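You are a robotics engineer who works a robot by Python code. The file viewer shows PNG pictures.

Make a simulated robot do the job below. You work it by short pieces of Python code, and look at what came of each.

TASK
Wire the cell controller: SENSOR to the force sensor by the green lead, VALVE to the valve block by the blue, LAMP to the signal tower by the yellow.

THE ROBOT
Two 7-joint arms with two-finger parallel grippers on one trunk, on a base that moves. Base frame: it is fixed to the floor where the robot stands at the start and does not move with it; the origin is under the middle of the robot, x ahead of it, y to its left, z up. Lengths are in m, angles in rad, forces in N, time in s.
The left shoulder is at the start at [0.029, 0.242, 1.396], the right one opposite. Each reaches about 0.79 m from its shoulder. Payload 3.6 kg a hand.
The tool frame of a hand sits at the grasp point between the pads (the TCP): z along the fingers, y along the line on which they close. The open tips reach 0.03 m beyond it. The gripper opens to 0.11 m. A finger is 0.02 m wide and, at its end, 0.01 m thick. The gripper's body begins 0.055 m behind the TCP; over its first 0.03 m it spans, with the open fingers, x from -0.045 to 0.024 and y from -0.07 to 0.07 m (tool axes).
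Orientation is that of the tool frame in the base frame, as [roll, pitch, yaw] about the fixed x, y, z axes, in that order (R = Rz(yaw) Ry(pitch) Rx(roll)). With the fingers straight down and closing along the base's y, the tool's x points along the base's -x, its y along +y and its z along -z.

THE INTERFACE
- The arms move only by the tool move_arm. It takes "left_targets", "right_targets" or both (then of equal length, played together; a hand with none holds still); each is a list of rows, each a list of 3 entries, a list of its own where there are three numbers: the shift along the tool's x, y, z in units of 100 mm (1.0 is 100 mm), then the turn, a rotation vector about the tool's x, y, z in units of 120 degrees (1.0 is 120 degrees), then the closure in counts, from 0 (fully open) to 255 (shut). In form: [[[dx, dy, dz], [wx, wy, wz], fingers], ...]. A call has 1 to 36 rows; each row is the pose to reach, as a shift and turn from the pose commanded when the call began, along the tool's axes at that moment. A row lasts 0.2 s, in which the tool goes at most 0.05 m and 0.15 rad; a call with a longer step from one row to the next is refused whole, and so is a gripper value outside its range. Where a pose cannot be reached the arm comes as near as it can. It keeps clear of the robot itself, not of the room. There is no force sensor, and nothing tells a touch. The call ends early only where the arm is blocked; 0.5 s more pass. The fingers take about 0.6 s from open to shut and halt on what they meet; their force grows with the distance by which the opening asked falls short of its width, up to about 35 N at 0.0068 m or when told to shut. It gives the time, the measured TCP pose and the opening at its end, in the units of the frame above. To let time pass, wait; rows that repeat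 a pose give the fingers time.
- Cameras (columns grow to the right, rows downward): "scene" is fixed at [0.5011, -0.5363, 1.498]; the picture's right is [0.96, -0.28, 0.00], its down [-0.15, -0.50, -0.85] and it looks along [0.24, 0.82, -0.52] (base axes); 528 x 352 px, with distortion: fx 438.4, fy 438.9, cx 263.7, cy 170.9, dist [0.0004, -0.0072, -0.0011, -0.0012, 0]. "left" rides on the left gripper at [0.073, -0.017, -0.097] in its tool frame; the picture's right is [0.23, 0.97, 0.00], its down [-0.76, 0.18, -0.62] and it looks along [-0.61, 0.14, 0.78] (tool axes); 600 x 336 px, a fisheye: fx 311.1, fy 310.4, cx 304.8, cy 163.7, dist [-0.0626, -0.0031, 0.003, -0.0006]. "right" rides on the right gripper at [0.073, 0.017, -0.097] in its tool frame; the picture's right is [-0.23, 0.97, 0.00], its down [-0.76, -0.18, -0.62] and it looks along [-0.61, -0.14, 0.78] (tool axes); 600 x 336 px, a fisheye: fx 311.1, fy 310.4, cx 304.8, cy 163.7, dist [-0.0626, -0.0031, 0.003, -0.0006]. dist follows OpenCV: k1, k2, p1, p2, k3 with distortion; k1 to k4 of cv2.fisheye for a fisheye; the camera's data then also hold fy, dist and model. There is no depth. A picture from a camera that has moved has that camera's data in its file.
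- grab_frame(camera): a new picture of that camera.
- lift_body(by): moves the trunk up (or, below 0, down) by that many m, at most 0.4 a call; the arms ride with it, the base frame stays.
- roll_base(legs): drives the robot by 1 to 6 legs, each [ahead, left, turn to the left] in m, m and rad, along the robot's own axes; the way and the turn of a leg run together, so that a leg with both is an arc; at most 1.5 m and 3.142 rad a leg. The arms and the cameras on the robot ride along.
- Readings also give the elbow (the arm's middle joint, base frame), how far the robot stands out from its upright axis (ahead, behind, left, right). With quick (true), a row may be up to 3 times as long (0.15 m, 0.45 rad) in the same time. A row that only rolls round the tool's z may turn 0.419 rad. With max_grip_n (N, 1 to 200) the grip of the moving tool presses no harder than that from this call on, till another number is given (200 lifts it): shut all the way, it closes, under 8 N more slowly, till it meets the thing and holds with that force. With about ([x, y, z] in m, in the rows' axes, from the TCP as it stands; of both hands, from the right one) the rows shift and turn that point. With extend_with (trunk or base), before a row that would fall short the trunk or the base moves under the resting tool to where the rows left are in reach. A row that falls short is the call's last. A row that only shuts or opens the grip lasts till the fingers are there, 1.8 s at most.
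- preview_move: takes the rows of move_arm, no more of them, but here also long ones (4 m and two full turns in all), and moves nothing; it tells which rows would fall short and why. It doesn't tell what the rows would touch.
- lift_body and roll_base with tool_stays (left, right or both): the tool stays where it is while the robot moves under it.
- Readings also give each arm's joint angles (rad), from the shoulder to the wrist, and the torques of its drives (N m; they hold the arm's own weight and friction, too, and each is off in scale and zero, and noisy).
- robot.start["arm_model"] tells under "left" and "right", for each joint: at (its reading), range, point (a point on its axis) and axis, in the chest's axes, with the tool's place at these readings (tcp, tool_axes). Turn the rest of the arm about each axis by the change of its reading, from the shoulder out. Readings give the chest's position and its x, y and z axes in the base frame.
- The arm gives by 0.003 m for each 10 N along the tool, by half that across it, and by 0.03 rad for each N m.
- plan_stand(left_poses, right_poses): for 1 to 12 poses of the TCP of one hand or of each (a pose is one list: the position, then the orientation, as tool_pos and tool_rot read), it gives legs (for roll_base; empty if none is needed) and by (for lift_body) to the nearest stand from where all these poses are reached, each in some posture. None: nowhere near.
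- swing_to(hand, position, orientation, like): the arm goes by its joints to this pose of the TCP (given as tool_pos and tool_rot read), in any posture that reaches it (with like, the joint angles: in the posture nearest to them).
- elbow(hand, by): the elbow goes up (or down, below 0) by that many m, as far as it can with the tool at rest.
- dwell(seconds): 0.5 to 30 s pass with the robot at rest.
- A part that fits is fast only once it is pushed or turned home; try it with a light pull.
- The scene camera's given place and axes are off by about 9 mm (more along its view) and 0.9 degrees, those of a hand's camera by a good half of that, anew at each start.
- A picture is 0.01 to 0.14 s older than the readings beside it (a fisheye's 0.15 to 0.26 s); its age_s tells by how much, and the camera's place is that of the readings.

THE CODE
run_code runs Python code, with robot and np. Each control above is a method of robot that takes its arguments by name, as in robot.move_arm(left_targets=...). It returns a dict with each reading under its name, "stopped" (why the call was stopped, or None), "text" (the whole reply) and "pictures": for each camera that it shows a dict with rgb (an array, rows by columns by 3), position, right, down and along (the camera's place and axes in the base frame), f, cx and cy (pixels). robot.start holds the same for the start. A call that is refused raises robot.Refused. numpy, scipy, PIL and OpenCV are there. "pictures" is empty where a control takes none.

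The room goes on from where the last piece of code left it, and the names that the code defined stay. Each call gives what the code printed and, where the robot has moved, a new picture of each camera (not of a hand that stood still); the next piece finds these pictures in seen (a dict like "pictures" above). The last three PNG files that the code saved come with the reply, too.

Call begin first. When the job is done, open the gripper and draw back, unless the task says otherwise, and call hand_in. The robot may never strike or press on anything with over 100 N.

Request:
begin()

```text
The code runs in /workdir/runs/start0.
time_s: 0.0
left_tool_pos: [0.4101, 0.3369, 0.9994]
left_tool_rot: [-3.141, -0.003, -3.141]
left_finger_gap: 0.11
left_joint angles: [0.389, -0.168, 0.485, 1.686, 0.651, -2.496, 0.447]
left_joint torques: [13.18, 1.0, -2.28, 3.81, 0.0, 0.05, -0.05]
left_elbow: [0.1644, 0.2033, 1.1149]
right_tool_pos: [0.4129, -0.0227, 1.2103]
right_tool_rot: [-3.141, -0.001, -3.141]
right_finger_gap: 0.1101
right_joint angles: [1.848, 0.253, -1.861, 1.7, -1.817, 1.576, -2.225]
right_joint torques: [15.42, 1.07, 6.6, -2.01, -0.09, 0.2, -0.01]
right_elbow: [0.3309, -0.2938, 1.4672]
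trunk travel left (down, up): [-0.51, 0.254]
robot x, y, heading: [0.0019, -0.0011, 0.0]
stands out: [0.47, 0.27, 0.407, 0.356]
chest position: [0.0088, 0.001, 1.3962]
chest axes: [[0.9997, 0.0, -0.0252], [0.0, 1.0, -0.0001], [0.0252, 0.0001, 0.9997]]
at 0 s; pictures: scene, right, left
```

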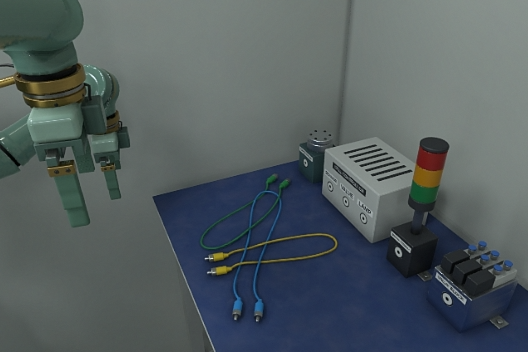

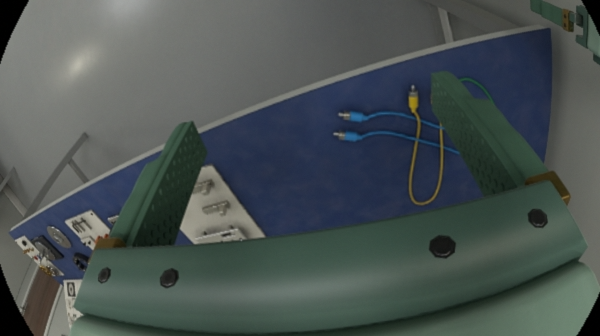

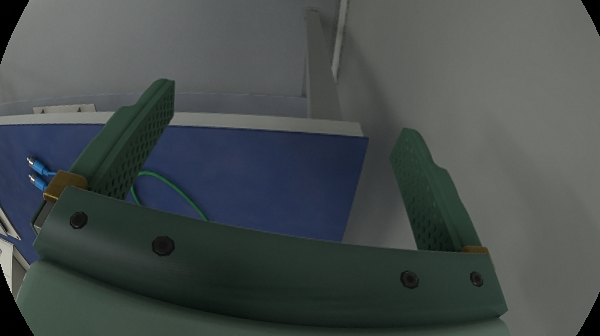

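```python
from PIL import Image
import cv2, json
s=robot.start
print(s.keys())
print(s['text'])
print(s['arm_model'])
for k,p in s['pictures'].items():
    print(k,{a:b for a,b in p.items() if a!='rgb'})
im=Image.fromarray(s['pictures']['scene']['rgb'])
im.crop((140,110,528,352)).resize((388*4,242*4),Image.LANCZOS).save('a.png')
```

```text
dict_keys(['stopped', 'text', 'time_s', 'left_tool_pos', 'left_tool_rot', 'left_finger_gap', 'left_joint angles', 'left_joint torques', 'left_elbow', 'right_tool_pos', 'right_tool_rot', 'right_finger_gap', 'right_joint angles', 'right_joint torques', 'right_elbow', 'trunk travel left (down, up)', 'robot x, y, heading', 'stands out', 'chest position', 'chest axes', 'pictures', 'arm_model'])
time_s: 0.0
left_tool_pos: [0.4101, 0.3369, 0.9994]
left_tool_rot: [-3.141, -0.003, -3.141]
left_finger_gap: 0.11
left_joint angles: [0.389, -0.168, 0.485, 1.686, 0.651, -2.496, 0.447]
left_joint torques: [13.18, 1.0, -2.28, 3.81, 0.0, 0.05, -0.05]
left_elbow: [0.1644, 0.2033, 1.1149]
right_tool_pos: [0.4129, -0.0227, 1.2103]
right_tool_rot: [-3.141, -0.001, -3.141]
right_finger_gap: 0.1101
right_joint angles: [1.848, 0.253, -1.861, 1.7, -1.817, 1.576, -2.225]
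right_joint torques: [15.42, 1.07, 6.6, -2.01, -0.09, 0.2, -0.01]
right_elbow: [0.3309, -0.2938, 1.4672]
trunk travel left (down, up): [-0.51, 0.254]
robot x, y, heading: [0.0019, -0.0011, 0.0]
stands out: [0.47, 0.27, 0.407, 0.356]
chest position: [0.0088, 0.001, 1.3962]
chest axes: [[0.9997, 0.0, -0.0252], [0.0, 1.0, -0.0001], [0.0252, 0.0001, 0.9997]]
{'left': {'at': [0.38991, -0.1672, 0.48573, 1.68599, 0.65048, -2.49565, 0.44733], 'range': [[-1.15192, 2.96706], [-0.40143, 2.56563], [-2.56563, 2.56563], [0.03491, 2.51327], [-2.86234, 2.86234], [-2.86234, 2.86234], [-3.00197, 3.00197]], 'point': [[0.0194, 0.1736, 0.0003], [0.0194, 0.2416, 0.0003], [0.0545, 0.2261, -0.0851], [0.1612, 0.2032, -0.2765], [0.2485, 0.2438, -0.2682], [0.4049, 0.3371, -0.1961], [0.4062, 0.3371, -0.2511]], 'axis': [[0.0, -1.0, -0.0001], [0.9248, 0.0, 0.3805], [-0.3751, 0.1663, 0.9119], [0.3757, -0.872, 0.3136], [-0.7986, -0.4764, -0.3678], [-0.387, -0.7803, 0.4912], [-0.024, 0.0002, 0.9997]], 'slides': [False, False, False, False, False, False, False], 'tcp': [0.4094, 0.337, -0.3861], 'tool_axes': [[-0.9997, 0.0006, -0.024], [0.0006, 1.0, -0.0002], [0.024, -0.0002, -0.9997]]}, 'right': {'at': [1.84795, 0.25395, -1.86035, 1.69978, -1.81671, 1.57673, -2.22495], 'range': [[-1.15192, 2.96706], [-0.40143, 2.56563], [-2.56563, 2.56563], [0.03491, 2.51327], [-2.86234, 2.86234], [-2.86234, 2.86234], [-3.00197, 3.00197]], 'point': [[0.0194, -0.1738, 0.0002], [0.0194, -0.2418, 0.0002], [0.1065, -0.2653, 0.0251], [0.3189, -0.2931, 0.0769], [0.3642, -0.2091, 0.0616], [0.401, -0.0227, 0.0144], [0.4024, -0.0226, -0.0406]], 'axis': [[0.0, -1.0, -0.0001], [0.2741, 0.0001, -0.9617], [0.9309, -0.2512, 0.2653], [-0.1937, 0.2763, 0.9414], [0.1875, 0.9523, -0.2409], [-0.6742, 0.5271, -0.5173], [0.0253, 0.0001, -0.9997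]], 'slides': [False, False, False, False, False, False, False], 'tcp': [0.4058, -0.0226, -0.1755], 'tool_axes': [[-0.9997, 0.0002, -0.0253], [0.0002, 1.0, 0.0001], [0.0253, 0.0001, -0.9997]]}}
scene {'position': array([ 0.5011, -0.5363,  1.498 ]), 'right': array([ 0.9606, -0.2778,  0.    ]), 'down': array([-0.1455, -0.5031, -0.8519]), 'along': array([ 0.2367,  0.8184, -0.5237]), 'f': 438.4, 'cx': 263.7, 'cy': 170.9, 'fy': 438.9, 'dist': array([ 0.0004, -0.0072, -0.0011, -0.0012,  0.    ]), 'model': 'radial', 'age_s': 0.12}
right {'position': array([ 0.3393, -0.0049,  1.3061]), 'right': array([ 2.281e-01,  9.736e-01, -3.000e-04]), 'down': array([ 0.7621, -0.1784,  0.6224]), 'along': array([ 0.606 , -0.1422, -0.7827]), 'f': 311.1, 'cx': 304.8, 'cy': 163.7, 'fy': 310.4, 'dist': array([-0.0626, -0.0031,  0.003 , -0.0006]), 'model': 'fisheye', 'age_s': 0.221}
left {'position': array([0.3377, 0.3204, 1.096 ]), 'right': array([-0.2265,  0.974 ,  0.001 ]), 'down': array([0.7629, 0.1767, 0.6219]), 'along': array([ 0.6055,  0.1416, -0.7831]), 'f': 311.1, 'cx': 304.8, 'cy': 163.7, 'fy': 310.4, 'dist': array([-0.0626, -0.0031,  0.003 , -0.0006]), 'model': 'fisheye', 'age_s': 0.173}
at 0 s; pictures: a.png
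```

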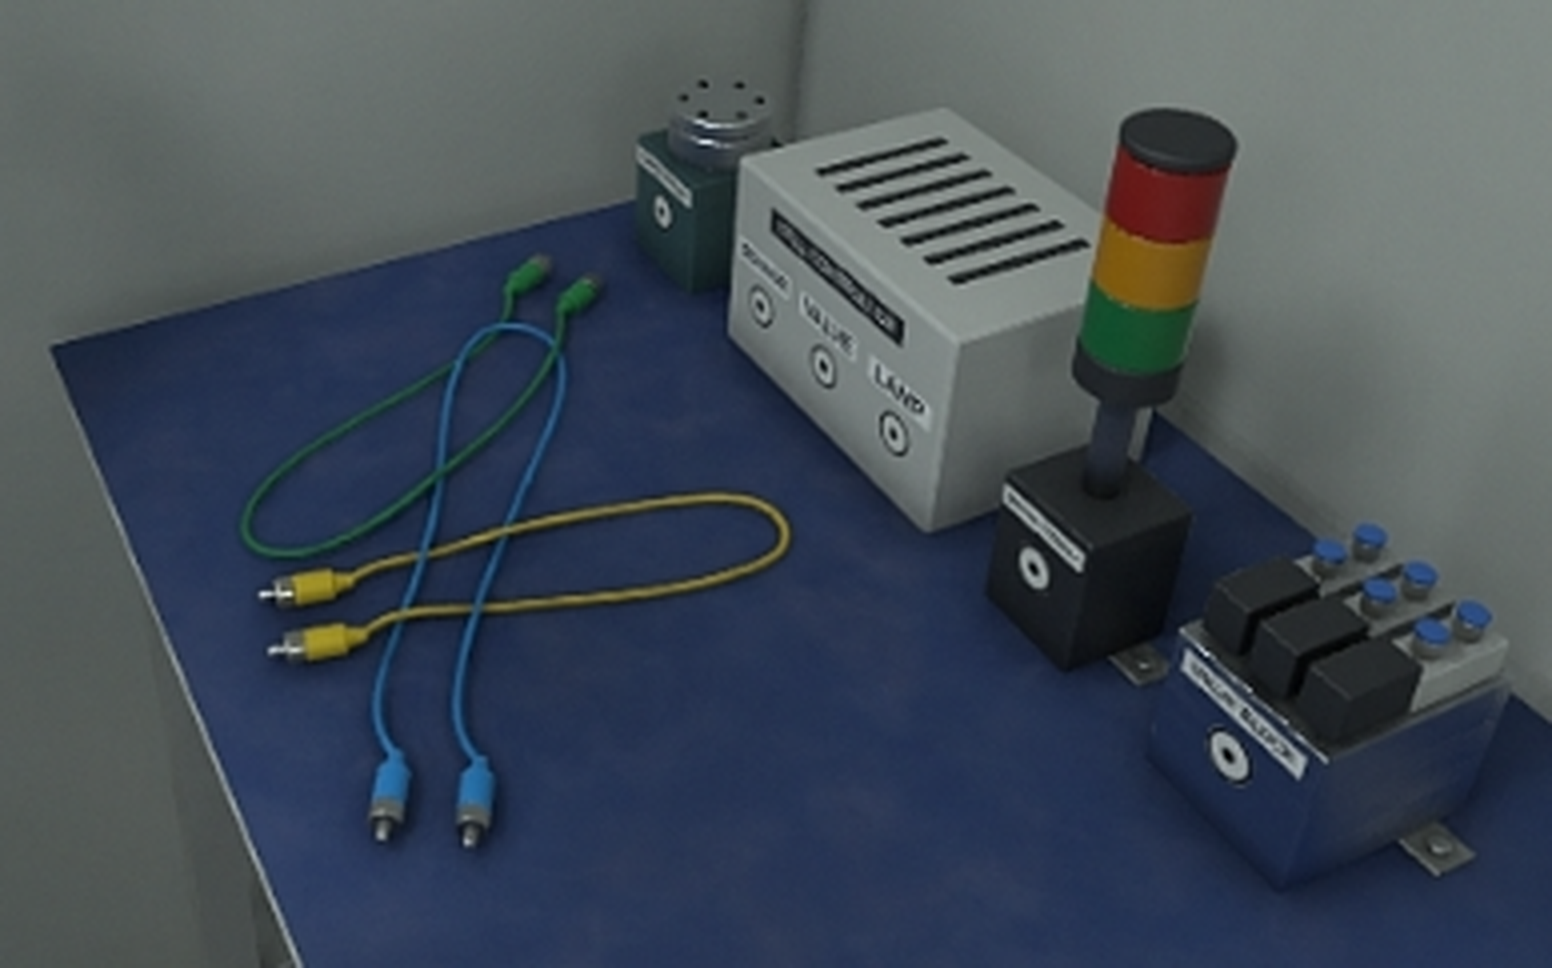

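```python
from scipy.spatial.transform import Rotation as Rot
from scipy.optimize import least_squares
np.set_printoptions(precision=4,suppress=True,linewidth=150)
def Kof(p): return np.array([[p['f'],0,p['cx']],[0,p['fy'],p['cy']],[0,0,1.]])
def Rc(p): return np.array([p['right'],p['down'],p['along']]).T
def ray(p,uv):
    uv=np.array(uv,float).reshape(-1,1,2)
    if p['model']=='fisheye': n=cv2.fisheye.undistortPoints(uv,Kof(p),np.array(p['dist']))
    else: n=cv2.undistortPoints(uv,Kof(p),np.array(p['dist']))
    n=n.reshape(-1,2); d=np.c_[n,np.ones(len(n))]@Rc(p).T
    d/=np.linalg.norm(d,axis=1)[:,None]
    return d[0] if len(d)==1 else d
def proj(p,X):
    X=np.array(X,float).reshape(-1,3); c=(X-p['position'])@Rc(p)
    if p['model']=='fisheye':
        r=np.hypot(c[:,0],c[:,1]); th=np.arctan2(r,c[:,2]); k=p['dist']
        td=th*(1+k[0]*th**2+k[1]*th**4+k[2]*th**6+k[3]*th**8)
        s_=td/np.maximum(r,1e-12)
        o=np.c_[p['f']*c[:,0]*s_+p['cx'],p['fy']*c[:,1]*s_+p['cy']]
    else:
        o=cv2.projectPoints(c,np.zeros(3),np.zeros(3),Kof(p),np.array(p['dist']))[0].reshape(-1,2)
    return o[0] if len(o)==1 else o
def onz(p,uv,z):
    d=ray(p,uv); o=p['position']
    if d.ndim==1: return o+d*(z-o[2])/d[2]
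    return o+d*((z-o[2])/d[:,2])[:,None]
def tri(obs):
    A=np.zeros((3,3));b=np.zeros(3)
    for p,uv in obs:
        d=ray(p,uv);M=np.eye(3)-np.outer(d,d);A+=M;b+=M@p['position']
    X=np.linalg.solve(A,b)
    return X,[np.round(proj(p,X)-np.array(uv),1) for p,uv in obs]
def crop(p,box,name,k=4,gain=1.0,grid=True):
    rgb=p['rgb'] if isinstance(p,dict) else p
    x0,y0,x1,y1=[int(v) for v in box]
    x0=max(x0,0);y0=max(y0,0);x1=min(x1,rgb.shape[1]);y1=min(y1,rgb.shape[0])
    a=np.clip(rgb[y0:y1,x0:x1].astype(float)*gain,0,255).astype(np.uint8)
    a=cv2.resize(a,None,fx=k,fy=k,interpolation=cv2.INTER_CUBIC)
    if grid:
        st=10 if k>=6 else 20
        for x in range((x0//st+1)*st,x1,st):
            X=int((x-x0+.5)*k); cv2.line(a,(X,0),(X,8),(255,255,0),1); cv2.putText(a,str(x),(X-12,20),0,.38,(255,255,0),1)
        for y in range((y0//st+1)*st,y1,st):
            Y=int((y-y0+.5)*k); cv2.line(a,(0,Y),(8,Y),(255,255,0),1); cv2.putText(a,str(y),(10,Y+4),0,.38,(255,255,0),1)
    if name: Image.fromarray(a).save(name)
    return a
P0=s['pictures']
def sc(x,y): return (140+(x+.5)/4-.5,110+(y+.5)/4-.5)
print(tri([(P0['scene'],sc(388,790)),(P0['right'],(356,117))]))
print(tri([(P0['scene'],sc(475,793)),(P0['right'],(351,136))]))
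print(tri([(P0['scene'],sc(325,642)),(P0['right'],(413,102))]))
print(tri([(P0['scene'],sc(52,348)),(P0['right'],(551,28)),(P0['left'],(368,138))]))
crop(P0['right'],(300,50,520,230),'a.png',6,1.5)
```

```text
(array([0.61  , 0.0198, 0.8535]), [array([ 0.3, -0.4]), array([-0.3, -0.4])])
(array([0.6477, 0.006 , 0.8534]), [array([-0., -0.]), array([0., 0.])])
(array([0.6004, 0.1224, 0.8535]), [array([ 0.1, -0.2]), array([-0.2, -0.2])])
(array([0.477 , 0.4184, 0.8645]), [array([-3.2, -0.8]), array([-4.2,  2.2]), array([6.1, 3.6])])
at 0 s; pictures: a.png
```

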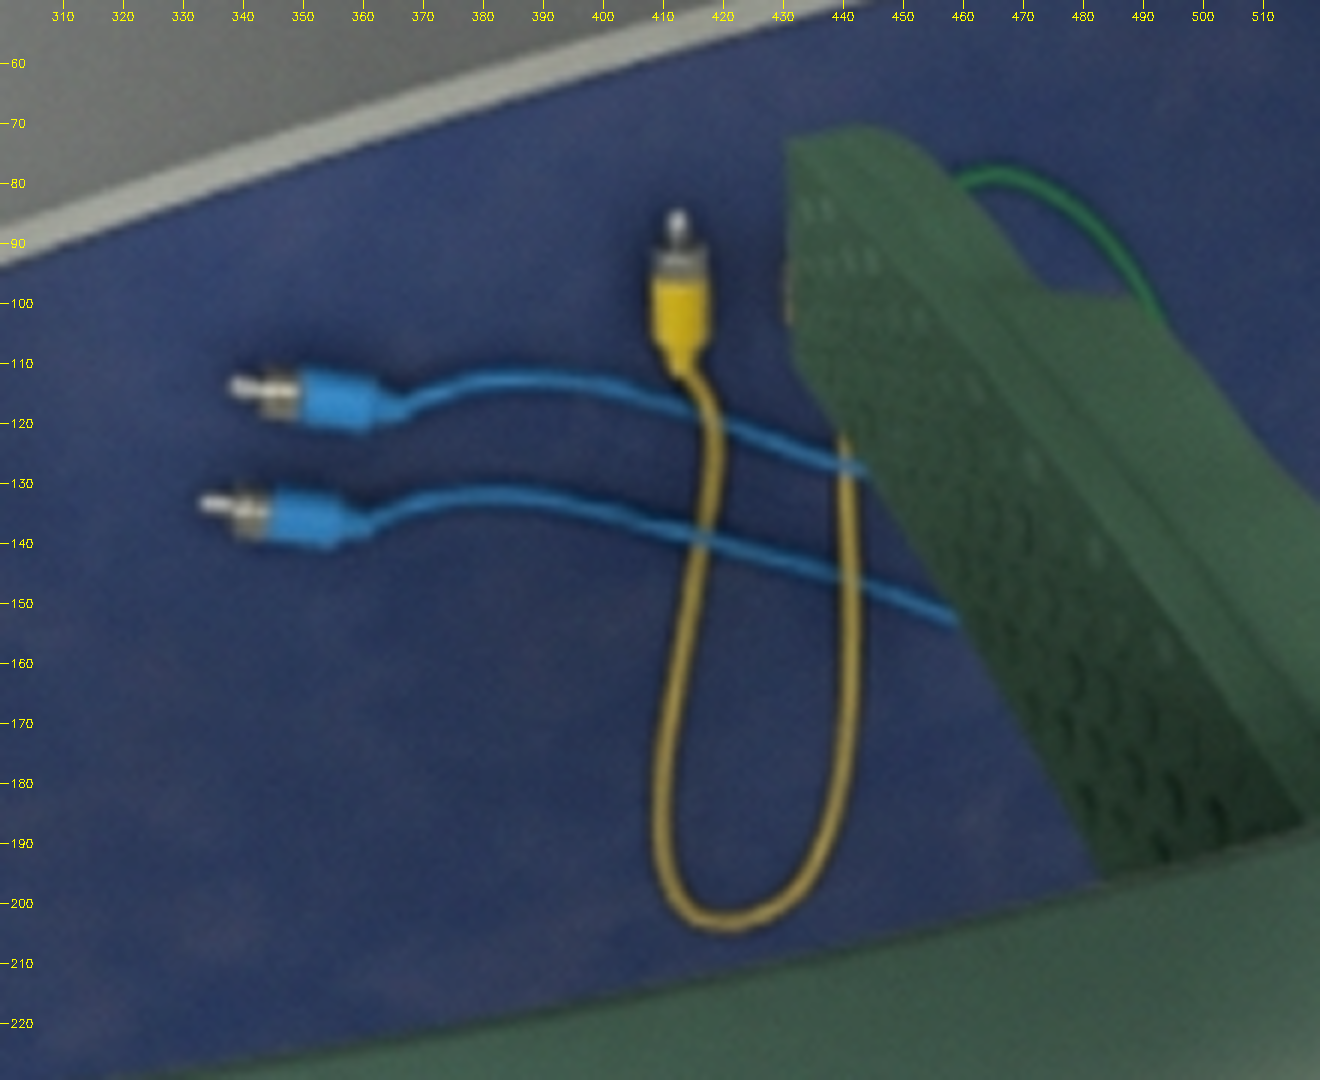

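```python
S=P0['scene']
for n,uv,z in [('ctl FL bot',(728,335),.845),('ctl FR bot',(930,532),.845),('fs FL',(637,250),.845),('fs FR',(693,292),.845),('tw FL',(987,590),.845),('tw FR',(1068,670),.845),('tw BR',(1172,625),.845),('vb FL',(1147,760),.845),('vb FR',(1280,888),.845),('vb BR',(1470,790),.845),
 ('g1',(525,277),.853),('g2',(577,297),.853),('y1',(315,587),.853),('y2',(325,642),.853),('b1',(388,790),.853),('b2',(475,793),.853),('gloop',(250,540),.847),('bloop',(510,325),.85),('yloop',(787,530),.847),('tab corner',(52,348),.845),('tab edge',(300,965),.845),('tab side',(630,203),.845),('tab back',(1550,715),.845),('tab back2',(1160,410),.845)]:
    print(n,onz(S,sc(*uv),z))
def onx(p,uv,x):
    d=ray(p,uv); o=p['position']; return o+d*(x-o[0])/d[0]
crop(S,(190,160,350,330),'a.png',7,1.4)
crop(S,(290,120,528,340),'b.png',6,1.3)
```

```text
ctl FL bot [0.9111 0.3337 0.845 ]
ctl FR bot [0.945  0.1208 0.845 ]
fs FL [0.8901 0.4501 0.845 ]
fs FR [0.9081 0.3883 0.845 ]
tw FL [0.9519 0.0696 0.845 ]
tw FR [0.9618 0.0052 0.845 ]
tw BR [1.032  0.0185 0.845 ]
vb FL [ 0.9661 -0.058   0.845 ]
vb FR [ 0.9803 -0.1392  0.845 ]
vb BR [ 1.1024 -0.1171  0.845 ]
g1 [0.7999 0.4263 0.853 ]
g2 [0.8261 0.3929 0.853 ]
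y1 [0.6031 0.1643 0.853 ]
y2 [0.6001 0.1225 0.853 ]
b1 [0.6093 0.0194 0.853 ]
b2 [0.6478 0.0064 0.853 ]
gloop [0.5766 0.2182 0.847 ]
bloop [0.7748 0.3776 0.85  ]
yloop [0.8673 0.1427 0.847 ]
tab corner [0.484  0.4417 0.845 ]
tab edge [ 0.5531 -0.0557  0.845 ]
tab side [0.9078 0.5137 0.845 ]
tab back [ 1.1752 -0.0892  0.845 ]
tab back2 [1.136  0.1834 0.845 ]
at 0 s; pictures: a.png, b.png
```

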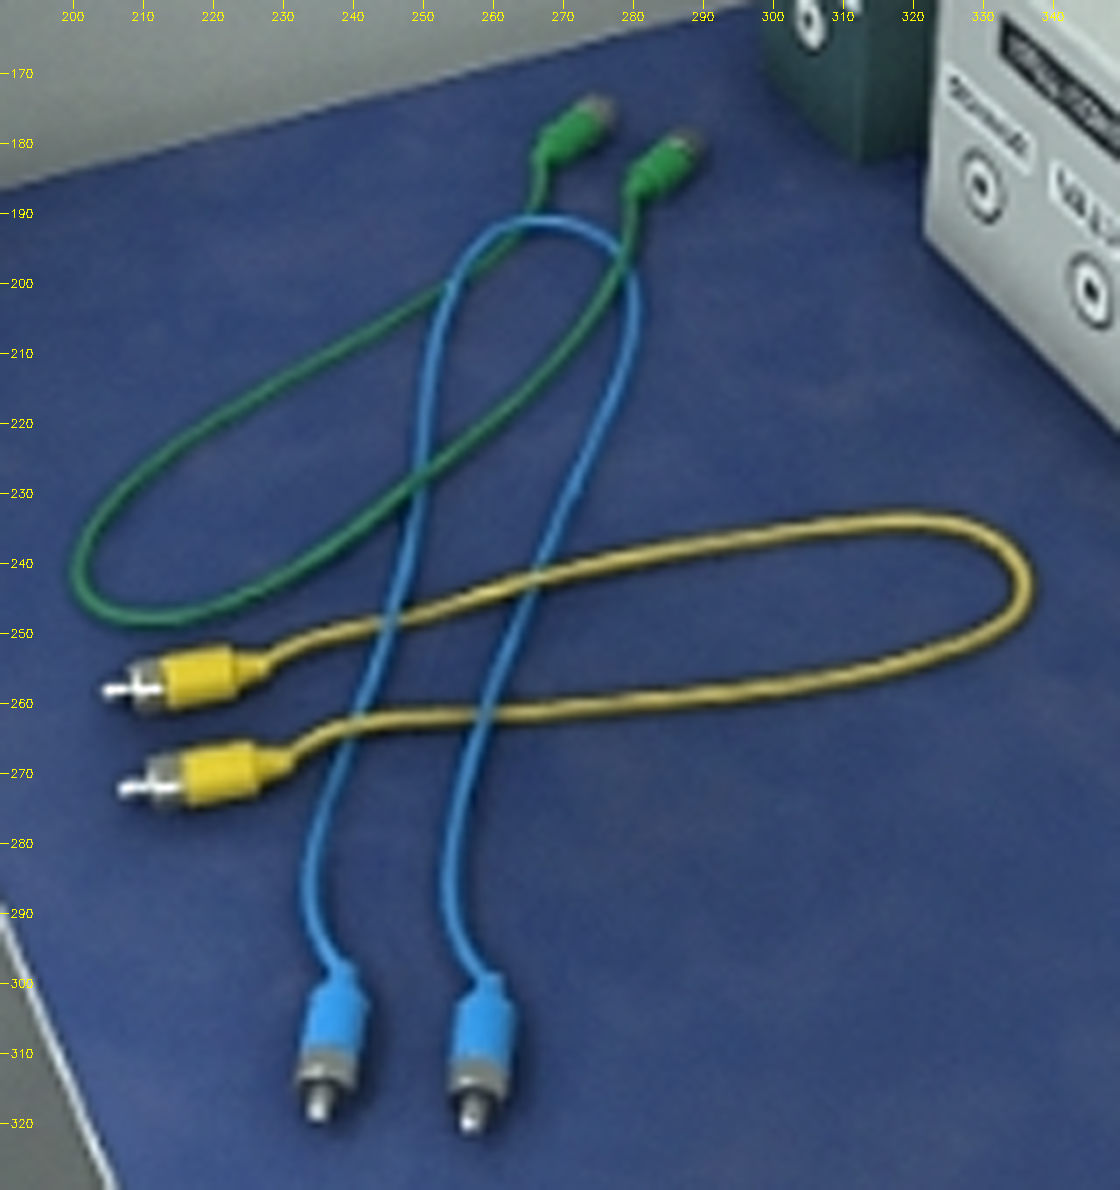

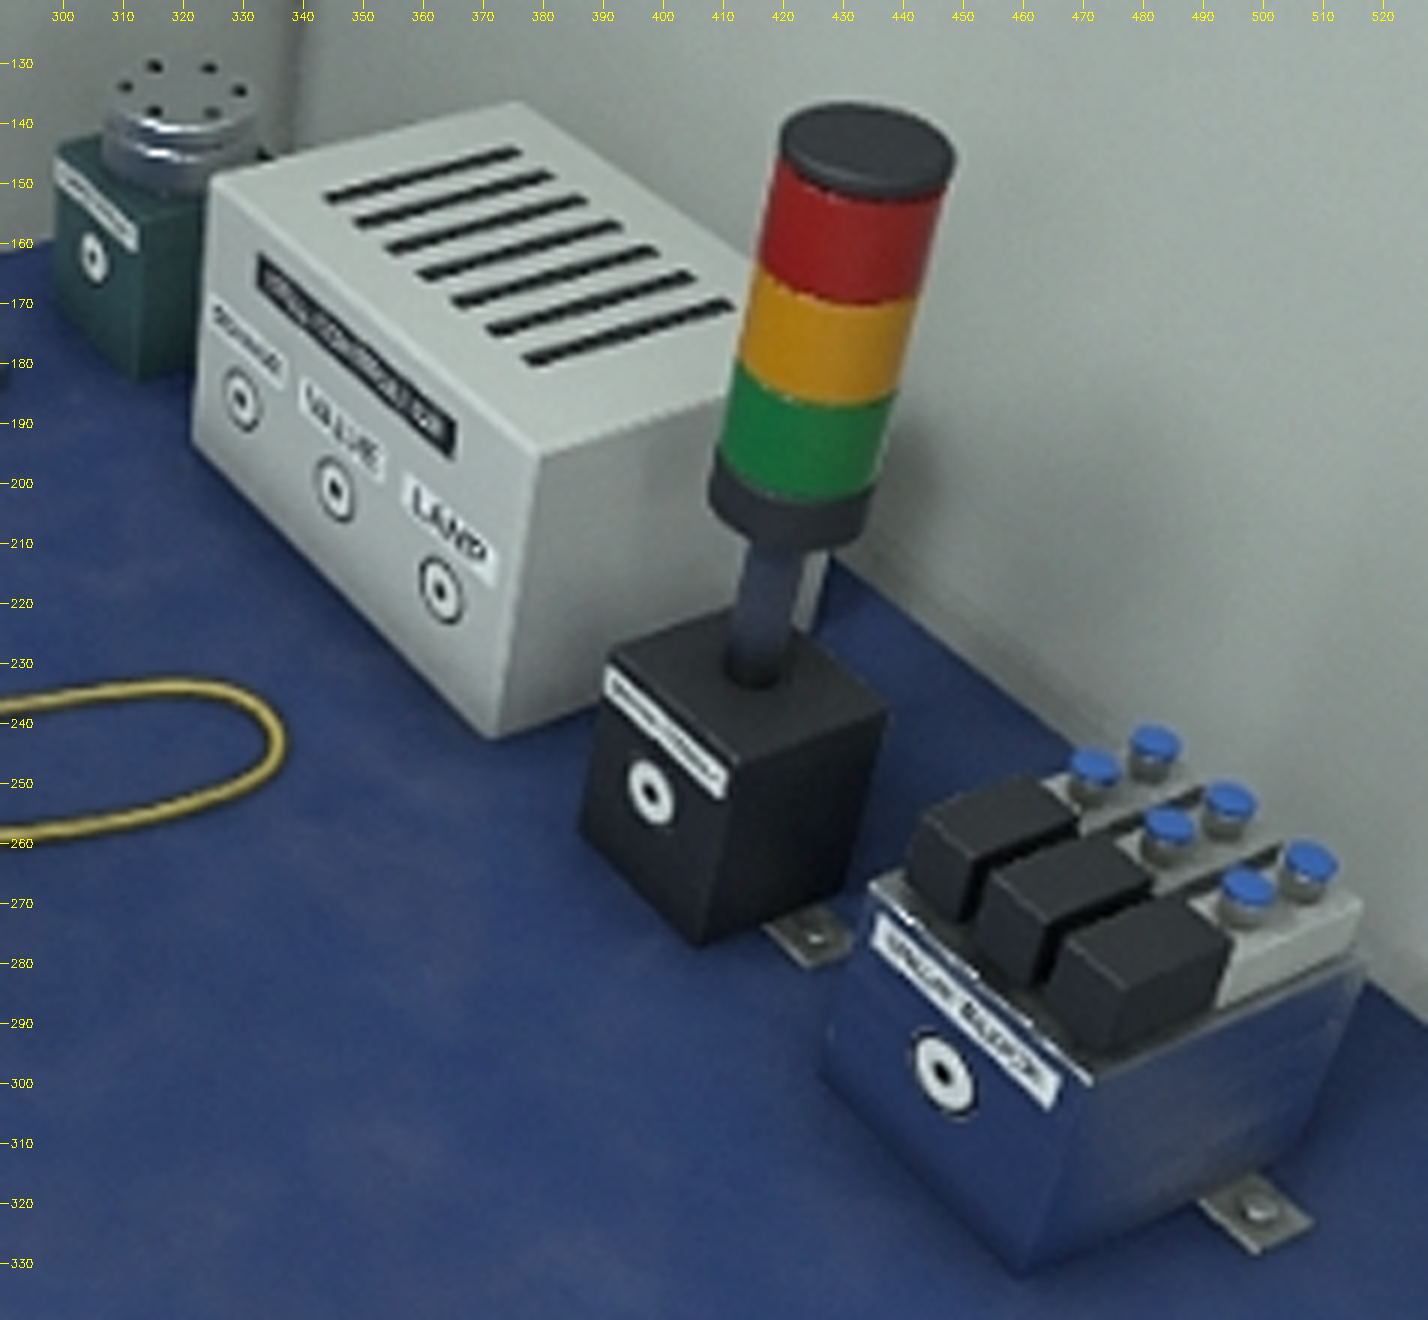

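```python
crop(P0['left'],(220,0,600,336),'a.png',3,1.8)
crop(P0['right'],(0,0,600,336),'b.png',2,1.3)
crop(S,(0,0,528,352),'c.png',3,1.3)
YAW=np.radians(9.3)
def uvz(X,yaw=None):
    yaw=YAW if yaw is None else yaw
    return np.array(X)@Rot.from_euler('z',yaw).as_matrix()
def xyz(U,yaw=None):
    yaw=YAW if yaw is None else yaw
    return np.array(U)@Rot.from_euler('z',yaw).as_matrix().T
for uv in [(341,5),(334,75),(312,10)]:
    print(uv,uvz(onz(P0['left'],uv,0)))
```

```text
(341, 5) [0.5398 0.3993 0.    ]
(334, 75) [0.8181 0.402  0.    ]
(312, 10) [0.5685 0.3    0.    ]
at 0 s; pictures: a.png, b.png, c.png
```

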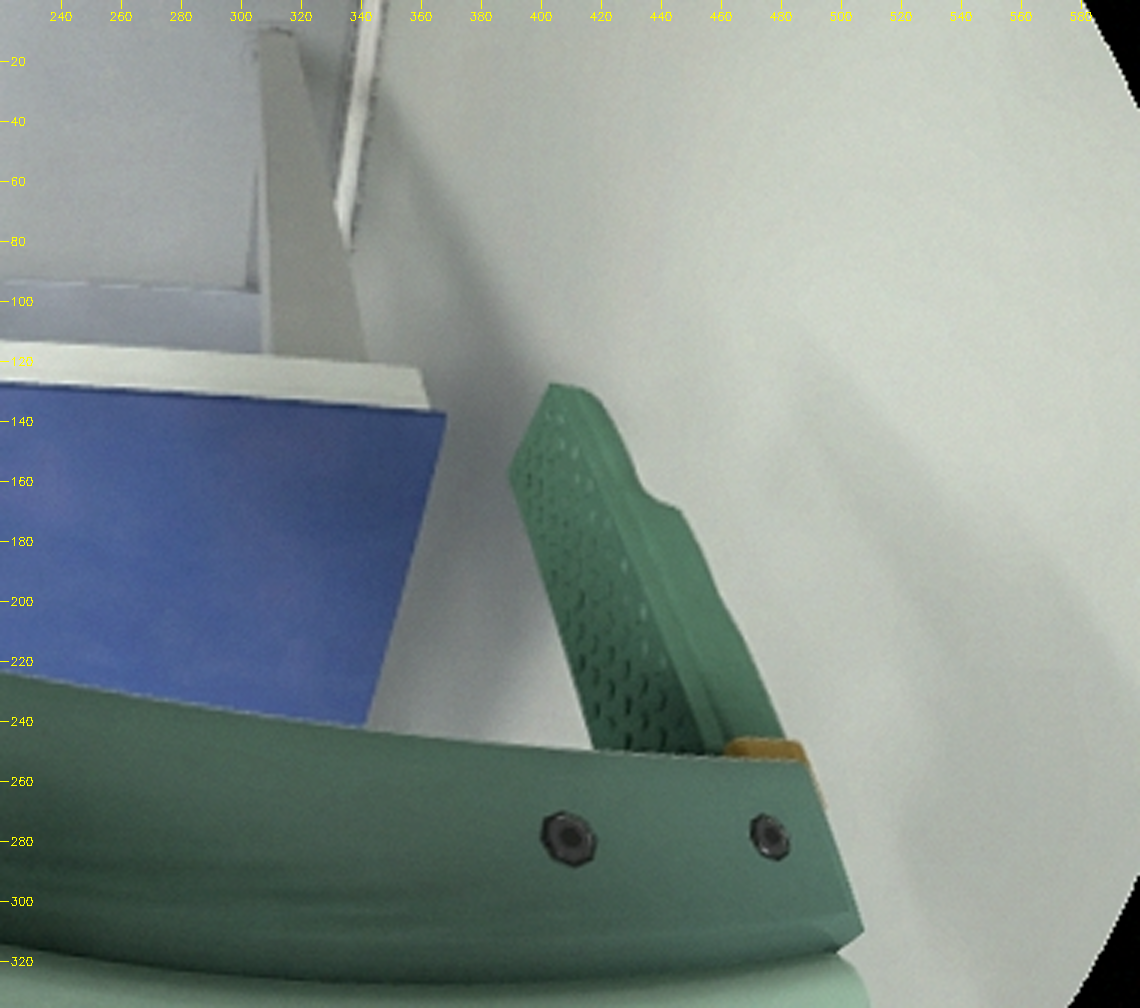

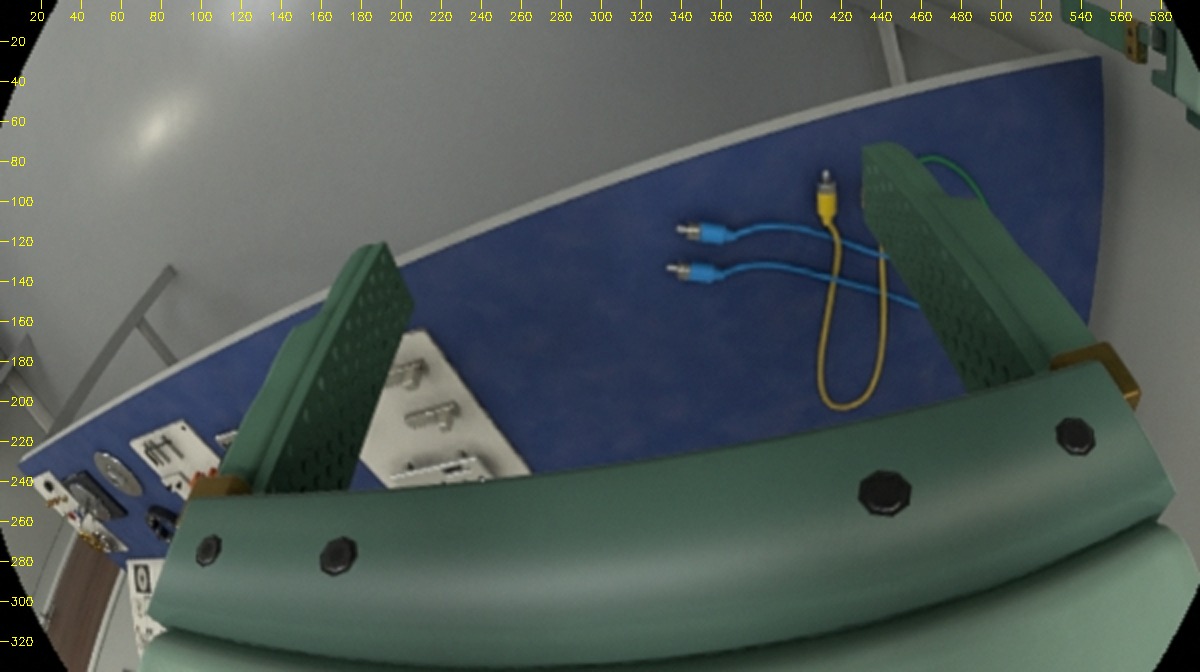

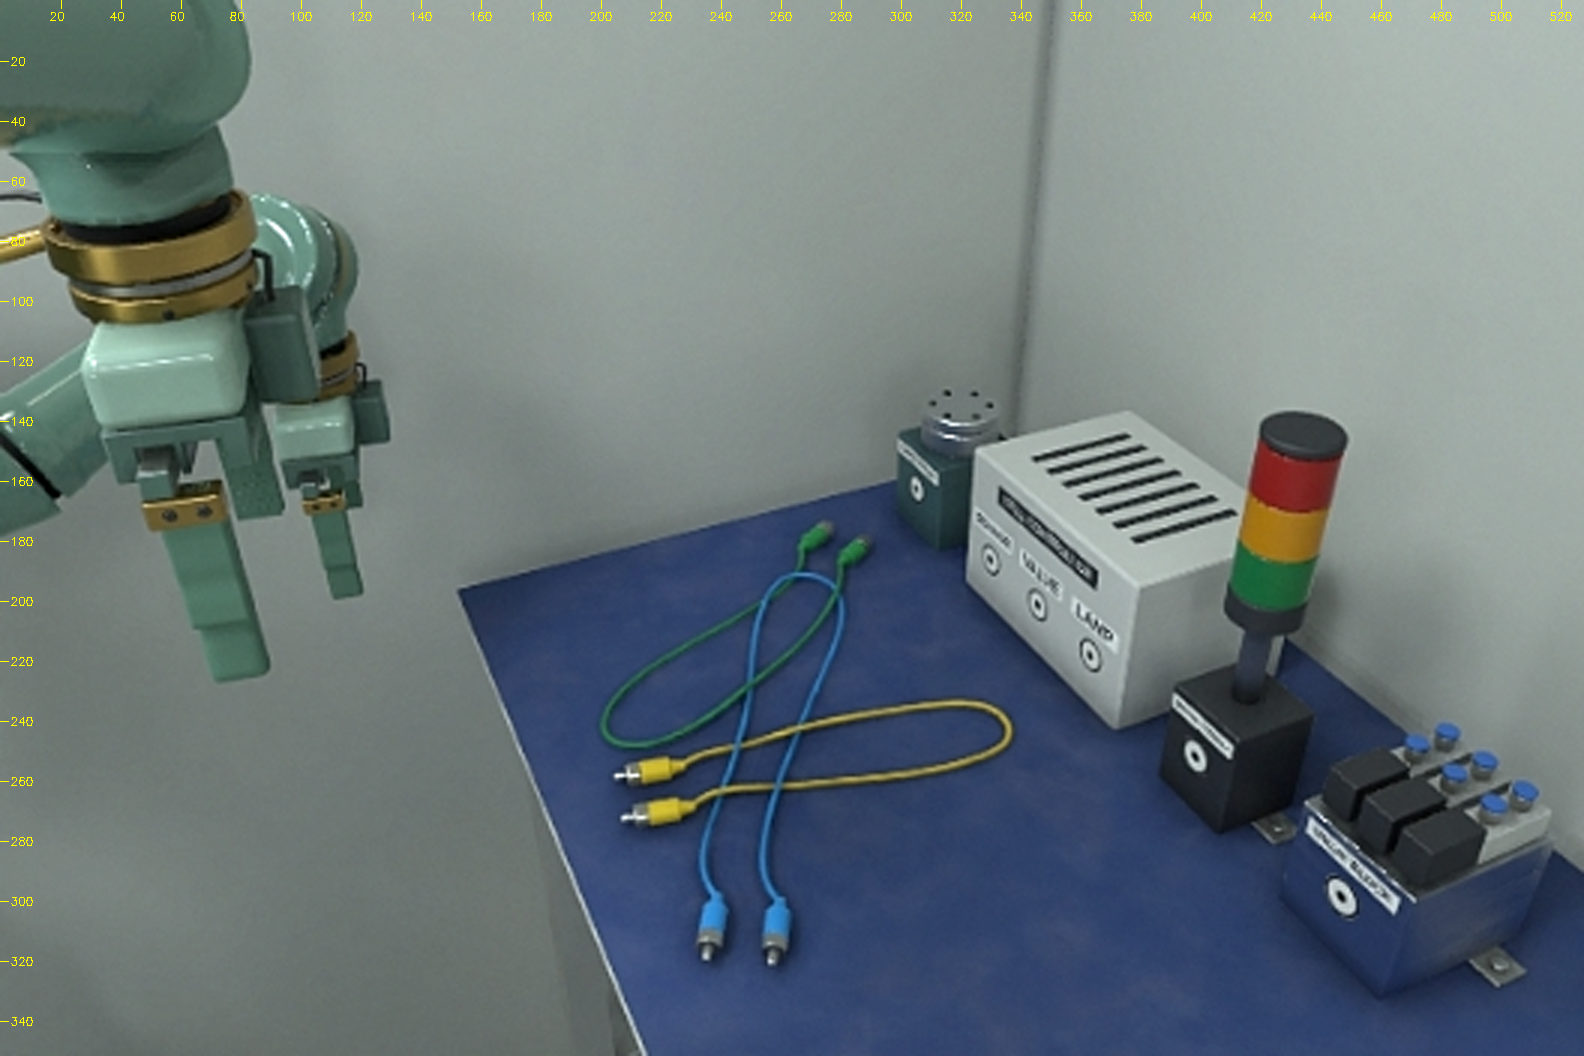

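```python
AM=s['arm_model']
ST=dict(s)
def upd(r):
    global ST
    for k,v in r.items():
        if k not in('pictures',): ST[k]=v
    if r.get('stopped'): print('STOPPED:',r['stopped'])
    return r
def pose(h): return np.array(ST[h+'_tool_pos']),Rot.from_euler('xyz',ST[h+'_tool_rot']).as_matrix()
def chest(): return np.array(ST['chest position']),np.array(ST['chest axes']).T
def fk(h,q,ch=None,full=False):
    m=AM[h]; R=np.eye(3);t=np.zeros(3); pts=[];axs=[]
    for i in range(7):
        p=np.array(m['point'][i]);a=np.array(m['axis'][i]);a=a/np.linalg.norm(a)
        pts.append(R@p+t);axs.append(R@a)
        Ri=Rot.from_rotvec(a*(q[i]-m['at'][i])).as_matrix()
        t=t+R@(p-Ri@p);R=R@Ri
    cp,cR=ch if ch is not None else chest()
    T=np.array(m['tool_axes']).T
    P=cR@(R@np.array(m['tcp'])+t)+cp; RR=cR@R@T
    if full: return P,RR,np.array(pts)@cR.T+cp,np.array(axs)@cR.T
    return P,RR
def ik(h,P,R,q0,ch=None,it=60,pull=None):
    rg=np.array(AM[h]['range']);q=np.array(q0,float)
    for i in range(it):
        p,r,pts,ax=fk(h,q,ch,True)
        e=np.r_[P-p,0.3*Rot.from_matrix(R@r.T).as_rotvec()]
        if np.linalg.norm(e)<1e-4:break
        J=np.r_[np.cross(ax,p-pts).T,0.3*ax.T]
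        fr=np.ones(7)
        for _ in range(2):
            Jf=J*fr
            dq=Jf.T@np.linalg.solve(Jf@Jf.T+3e-4*np.eye(6),e)
            bad=((q<=rg[:,0]+.031)&(dq<0))|((q>=rg[:,1]-.031)&(dq>0))
            if not bad.any():break
            fr[bad]=0
        dq*=min(1,.4/np.abs(dq).max()) if np.abs(dq).max()>0 else 1
        q=np.clip(q+dq,rg[:,0]+.03,rg[:,1]-.03)
    return q,np.linalg.norm(e)
def ori(psi,th,cfg='B'):
    "psi: heading in deg relative to the bench normal; th: tilt from straight down"
    a=YAW+np.radians(psi);t=np.radians(th);h=np.array([np.cos(a),np.sin(a),0]);up=np.array([0,0,1.])
    z=np.sin(t)*h-np.cos(t)*up; x=np.cos(t)*h+np.sin(t)*up
    if cfg=='A':x=-x
    return np.array([x,np.cross(z,x),z]).T
def rpy(R): return Rot.from_matrix(R).as_euler('xyz')
def P6(P,R): return [float(v) for v in list(P)+list(rpy(R))]
GR={'left':0,'right':0}
def cnt(gap): return int(round(np.clip(255*(1-gap/0.11),0,255)))
def rows_for(h,wps,step=.03,rstep=.12,grip=None):
    p0,R0=pose(h);rows=[];pp,Rp=p0,R0
    g=GR[h] if grip is None else grip
    for P,R in wps:
        P=np.array(P,float); R=Rp if R is None else R
        w=Rot.from_matrix(Rp.T@R).as_rotvec()
        n=int(max(1,np.ceil(np.linalg.norm(P-pp)/step),np.ceil(np.linalg.norm(w)/rstep)))
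        for i in range(1,n+1):
            Pi=pp+(P-pp)*i/n;Ri=Rp@Rot.from_rotvec(w*i/n).as_matrix()
            rows.append([(R0.T@(Pi-p0)*10).tolist(),(Rot.from_matrix(R0.T@Ri).as_rotvec()/(2*np.pi/3)).tolist(),int(g)])
        pp,Rp=P,R
    return rows
def show(h):
    p,R=pose(h);print(h,'uvz',uvz(p),'gap',ST[h+'_finger_gap'],'q',ST[h+'_joint angles'],'elbow',uvz(ST[h+'_elbow']))
def go(h,P,R=None,grip=None,step=.03,rstep=.12,via=(),quiet=False,**kw):
    if grip is not None:GR[h]=grip
    rows=rows_for(h,list(via)+[(P,R)],step,rstep)
    assert len(rows)<=36,len(rows)
    r=upd(robot.move_arm(**{h+'_targets':rows},**kw))
    if not quiet:
        p,R1=pose(h)
        show(h);print('   err mm',(uvz(p-P)*1000).round(1),'rot deg',None if R is None else np.degrees(Rot.from_matrix(R1@R.T).as_rotvec()).round(2))
    return r
def prev(h,wps,**kw):
    print(robot.preview_move(**{h+'_targets':rows_for(h,wps,.045,.14)})['text'])
for h in('left','right'):
    print(fk(h,ST[h+'_joint angles'])[0],pose(h)[0])
L=[P6(xyz([.92,v,.915]),ori(0,40)) for v in(.268,.138,.07)]
Rr=[P6(xyz([.92,v,.915]),ori(0,40)) for v in(-.255,-.118,.01,.07)]
print(robot.plan_stand(left_poses=L,right_poses=Rr)['text'])
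```

```text
[0.4081 0.3373 0.9995] [0.4101 0.3369 0.9994]
[ 0.4099 -0.0214  1.2103] [ 0.4129 -0.0227  1.2103]
legs: [[0.45, 0.075, 0.0]]
by: -0.2
at 0 s; pictures: scene
```

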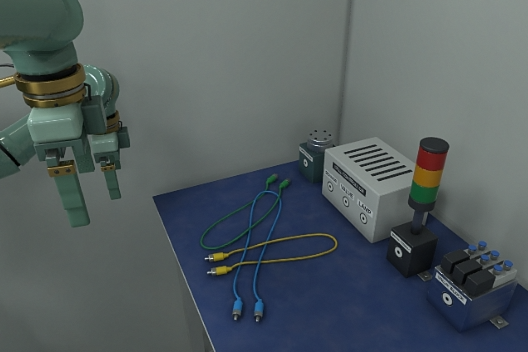

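```python
rng=np.random.default_rng(0)
def iks(h,P,R,ch=None,n=14):
    rg=np.array(AM[h]['range']);out=[]
    for i in range(n):
        q,e=ik(h,P,R,rg[:,0]+(rg[:,1]-rg[:,0])*(.15+.7*rng.random(7)),ch,50)
        if e<1e-3: out.append(q)
    return out
def mkch(u,v,z,pitch=0): return xyz([u,v,z]),Rot.from_euler('xyz',[0,pitch,YAW]).as_matrix()
import time;t=time.time()
for u,z in[(.25,1.3),(.25,1.2),(.3,1.3),(.3,1.2),(.35,1.3)]:
    ch=mkch(u,-.08,z)
    print(u,z,[len(iks(h,xyz([.92,v,.915]),ori(0,40),ch,5)) for h,v in[('left',.268),('left',.07),('right',-.255),('right',.01)]],time.time()-t)
```

```text
0.25 1.3 [4, 5, 2, 0] 0.20830965042114258
0.25 1.2 [5, 3, 1, 0] 0.3782989978790283
0.3 1.3 [4, 4, 2, 0] 0.5412724018096924
0.3 1.2 [4, 3, 2, 4] 0.699284553527832
0.35 1.3 [5, 4, 2, 4] 0.801776647567749
at 0 s; pictures: none, as the robot has not moved
```

```python
r=go('right',[.40,-.20,1.12])
r=go('left',[.40,.22,1.12])
print(r['text'])
```

```text
right uvz [ 0.3626 -0.2623  1.1201] gap 0.1101 q [1.768, 0.747, -2.075, 1.962, -1.988, 1.377, -2.344] elbow [ 0.2033 -0.4706  1.4257]
   err mm [ 0.1 -0.3  0.1] rot deg None
STOPPED: stopped in row 1 (left hand): the arm was blocked; the commanded pose is now the measured one
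left uvz [0.4574 0.2622 0.9984] gap 0.11 q [0.295, 0.511, -0.213, 1.686, 1.417, -2.314, 1.101] elbow [0.1878 0.3637 1.1375]
   err mm [  27.1  109.8 -121.6] rot deg None
time_s: 3.9
left_tool_pos: [0.409, 0.3327, 0.9984]
left_tool_rot: [3.14, -0.005, -3.141]
left_finger_gap: 0.11
left_joint angles: [0.295, 0.511, -0.213, 1.686, 1.417, -2.314, 1.101]
left_joint torques: [11.37, 7.4, 5.0, 3.55, 0.11, 0.07, -0.06]
left_elbow: [0.1266, 0.3893, 1.1375]
right_tool_pos: [0.4006, -0.2002, 1.1198]
right_tool_rot: [3.14, -0.002, -3.141]
right_finger_gap: 0.1101
right_joint angles: [1.768, 0.745, -2.075, 1.962, -1.988, 1.379, -2.344]
right_joint torques: [13.87, -0.21, 6.21, -0.73, -0.08, 0.2, -0.01]
right_elbow: [0.2749, -0.4375, 1.4251]
left joints allow a turn about the tool's z of: [4.014, -2.443]
trunk travel left (down, up): [-0.509, 0.254]
robot x, y, heading: [0.0019, -0.0011, 0.0]
stands out: [0.467, 0.27, 0.458, 0.509]
chest position: [0.0105, -0.001, 1.396]
chest axes: [[0.9997, 0.0, -0.0254], [0.0, 1.0, 0.0009], [0.0254, -0.0009, 0.9997]]
stopped in row 1 (left hand): the arm was blocked; the commanded pose is now the measured one
at 4 s; pictures: scene, right, left
```

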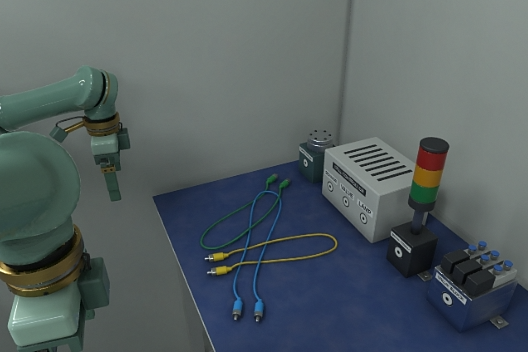

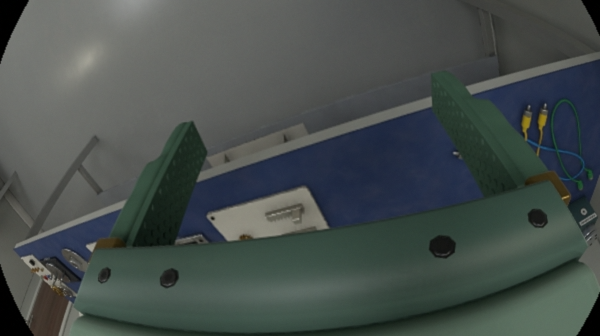

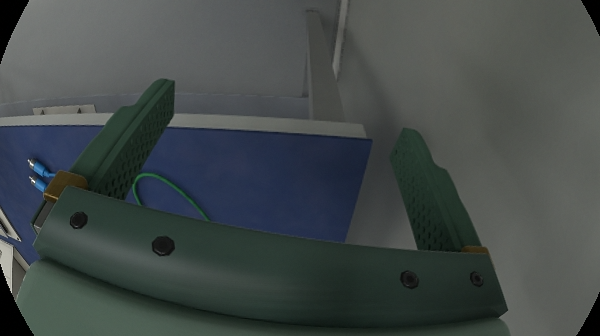

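```python
d=xyz([0,-.21,0])
r=upd(robot.roll_base(legs=[[float(d[0]),float(d[1]),0.0]]))
print(r['text'])
```

```text
time_s: 5.8
left_tool_pos: [0.4417, 0.1228, 0.9975]
left_tool_rot: [-3.139, -0.003, 3.141]
left_finger_gap: 0.11
left_joint angles: [0.293, 0.511, -0.213, 1.686, 1.415, -2.314, 1.1]
left_joint torques: [11.86, 5.86, 4.77, 3.45, 0.14, 0.12, -0.07]
left_elbow: [0.1623, 0.178, 1.1403]
right_tool_pos: [0.4315, -0.4115, 1.1207]
right_tool_rot: [-3.14, -0.001, 3.14]
right_finger_gap: 0.1101
right_joint angles: [1.768, 0.745, -2.075, 1.962, -1.988, 1.379, -2.344]
right_joint torques: [14.13, -0.2, 5.82, -0.79, -0.18, 0.28, 0.03]
right_elbow: [0.3069, -0.6471, 1.4265]
trunk travel left (down, up): [-0.51, 0.253]
robot x, y, heading: [0.0317, -0.2148, -0.004]
stands out: [0.467, 0.296, 0.461, 0.506]
chest position: [0.0426, -0.2097, 1.397]
chest axes: [[0.9997, -0.0012, -0.0251], [0.0012, 1.0, -0.0015], [0.0251, 0.0014, 0.9997]]
at 6 s; pictures: scene, right, left
```

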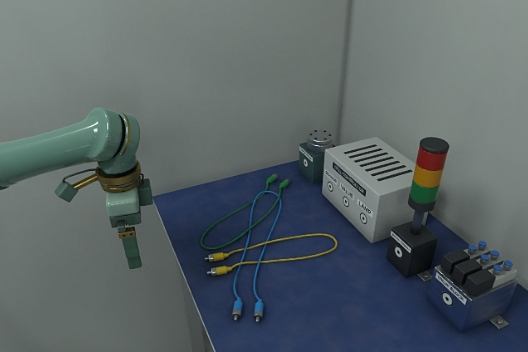

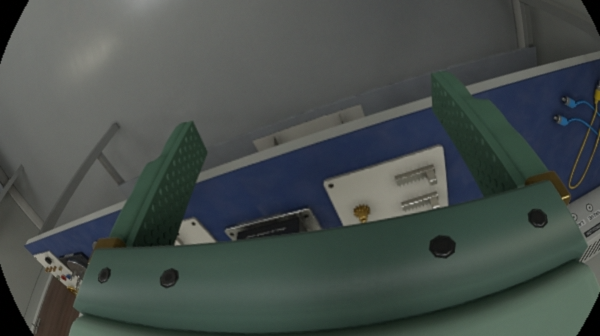

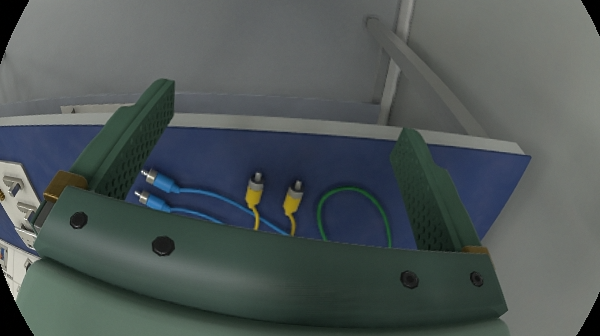

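```python
p,R=pose('left')
r=go('left',p+[-.02,-.03,.12])
x,y,hd=ST['robot x, y, heading']
r=upd(robot.roll_base(legs=[[0,0,float(YAW-hd)],[.2,0,0]]))
print(r['text']);print(uvz(ST['robot x, y, heading'][:2]+[0]))
```

```text
left uvz [0.4324 0.0217 1.1156] gap 0.11 q [0.592, 0.859, -0.567, 1.99, 2.005, -2.445, 1.67] elbow [0.2369 0.2182 1.2271]
   err mm [ 1.2 -1.7 -1.9] rot deg None
time_s: 10.8
left_tool_pos: [0.5628, 0.1852, 1.1174]
left_tool_rot: [-3.141, -0.002, -2.974]
left_finger_gap: 0.11
left_joint angles: [0.592, 0.859, -0.567, 1.988, 2.007, -2.443, 1.667]
left_joint torques: [12.3, 6.35, 7.24, 2.1, -0.08, 0.1, -0.05]
left_elbow: [0.3156, 0.311, 1.2288]
right_tool_pos: [0.6558, -0.308, 1.1209]
right_tool_rot: [-3.14, -0.001, -2.971]
right_finger_gap: 0.1101
right_joint angles: [1.768, 0.745, -2.075, 1.96, -1.99, 1.377, -2.342]
right_joint torques: [13.67, 0.17, 6.09, -0.45, -0.16, 0.13, 0.03]
right_elbow: [0.575, -0.5615, 1.4229]
trunk travel left (down, up): [-0.51, 0.253]
robot x, y, heading: [0.2306, -0.1801, 0.168]
stands out: [0.459, 0.307, 0.547, 0.508]
chest position: [0.2369, -0.176, 1.3964]
chest axes: [[0.9855, 0.1677, -0.0244], [-0.1678, 0.9858, 0.0], [0.0241, 0.0041, 0.9997]]
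[ 0.1985 -0.215   0.    ]
at 11 s; pictures: scene, right, left
```

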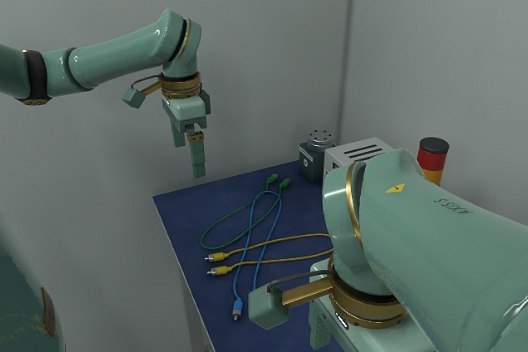

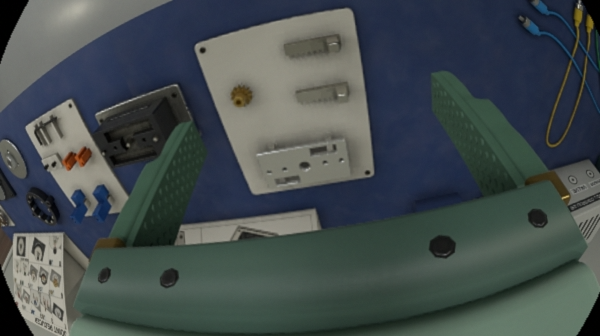

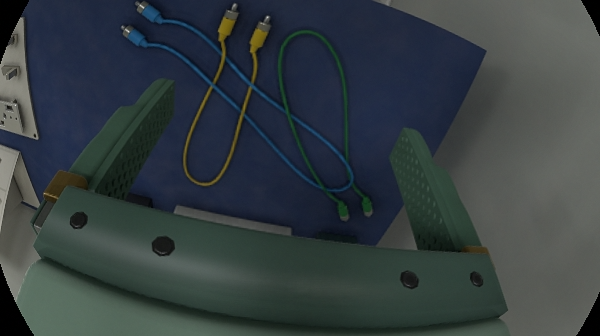

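```python
r=upd(robot.lift_body(by=-0.12,tool_stays='both'))
print(r['text'])
print(uvz(chest()[0]))
cp,cR=chest()
for du in(0,.05,.1):
  for dz in (0,-.08):
    ch=(cp+xyz([du,0,dz]),cR)
    print(du,dz,[len(iks(h,xyz([.92,v,.915]),ori(0,40),ch,8)) for h,v in[('left',.268),('left',.138),('left',.07),('left',-.118),('left',-.255),('right',-.255),('right',-.118)]])
```

```text
time_s: 13.2
left_tool_pos: [0.5622, 0.1854, 1.1182]
left_tool_rot: [-3.141, -0.002, -2.974]
left_finger_gap: 0.11
left_joint angles: [1.107, 1.049, -0.794, 2.105, 2.51, -2.552, 1.96]
left_joint torques: [12.6, 3.7, 7.82, 0.28, -0.1, 0.09, -0.07]
left_elbow: [0.3507, 0.3517, 1.2033]
right_tool_pos: [0.657, -0.3081, 1.1207]
right_tool_rot: [-3.14, -0.001, -2.971]
right_finger_gap: 0.1101
right_joint angles: [2.089, 0.815, -1.979, 2.075, -1.831, 1.627, -2.454]
right_joint torques: [12.05, -1.78, 5.97, -2.23, -0.16, 0.08, 0.03]
right_elbow: [0.5655, -0.5762, 1.3654]
trunk travel left (down, up): [-0.39, 0.373]
robot x, y, heading: [0.2305, -0.1801, 0.168]
stands out: [0.459, 0.307, 0.578, 0.522]
chest position: [0.2575, -0.173, 1.2769]
chest axes: [[0.9827, 0.1672, -0.0792], [-0.1677, 0.9858, 0.0], [0.078, 0.0133, 0.9969]]
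[ 0.2262 -0.2123  1.2769]
0 0 [0, 0, 8, 0, 0, 0, 0]
0 -0.08 [0, 7, 6, 5, 0, 2, 0]
0.05 0 [7, 8, 6, 5, 0, 6, 0]
0.05 -0.08 [5, 6, 6, 5, 4, 4, 0]
0.1 0 [7, 6, 6, 3, 4, 7, 0]
0.1 -0.08 [8, 8, 8, 3, 7, 6, 4]
at 13 s; pictures: scene
```

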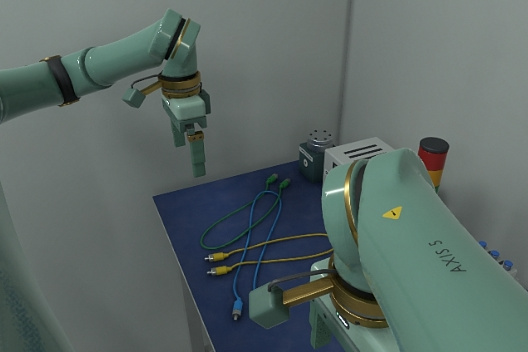

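```python
n=12
rows=[[[0,0,0],[0,0,1.5*(i+1)/n],0] for i in range(n)]
print(robot.preview_move(left_targets=rows,right_targets=rows)['text'])
r=upd(robot.move_arm(left_targets=rows,right_targets=rows))
show('left');show('right')
```

```text
every row is in reach
left uvz [0.5845 0.0952 1.1173] gap 0.11 q [1.187, 1.087, -0.897, 2.103, 2.461, -2.443, -1.267] elbow [0.3957 0.2963 1.218 ]
right uvz [ 0.5985 -0.4107  1.1206] gap 0.1101 q [1.862, 0.859, -1.702, 2.075, -2.025, 1.857, 0.618] elbow [ 0.4738 -0.6693  1.3176]
at 16 s; pictures: scene, right, left
```

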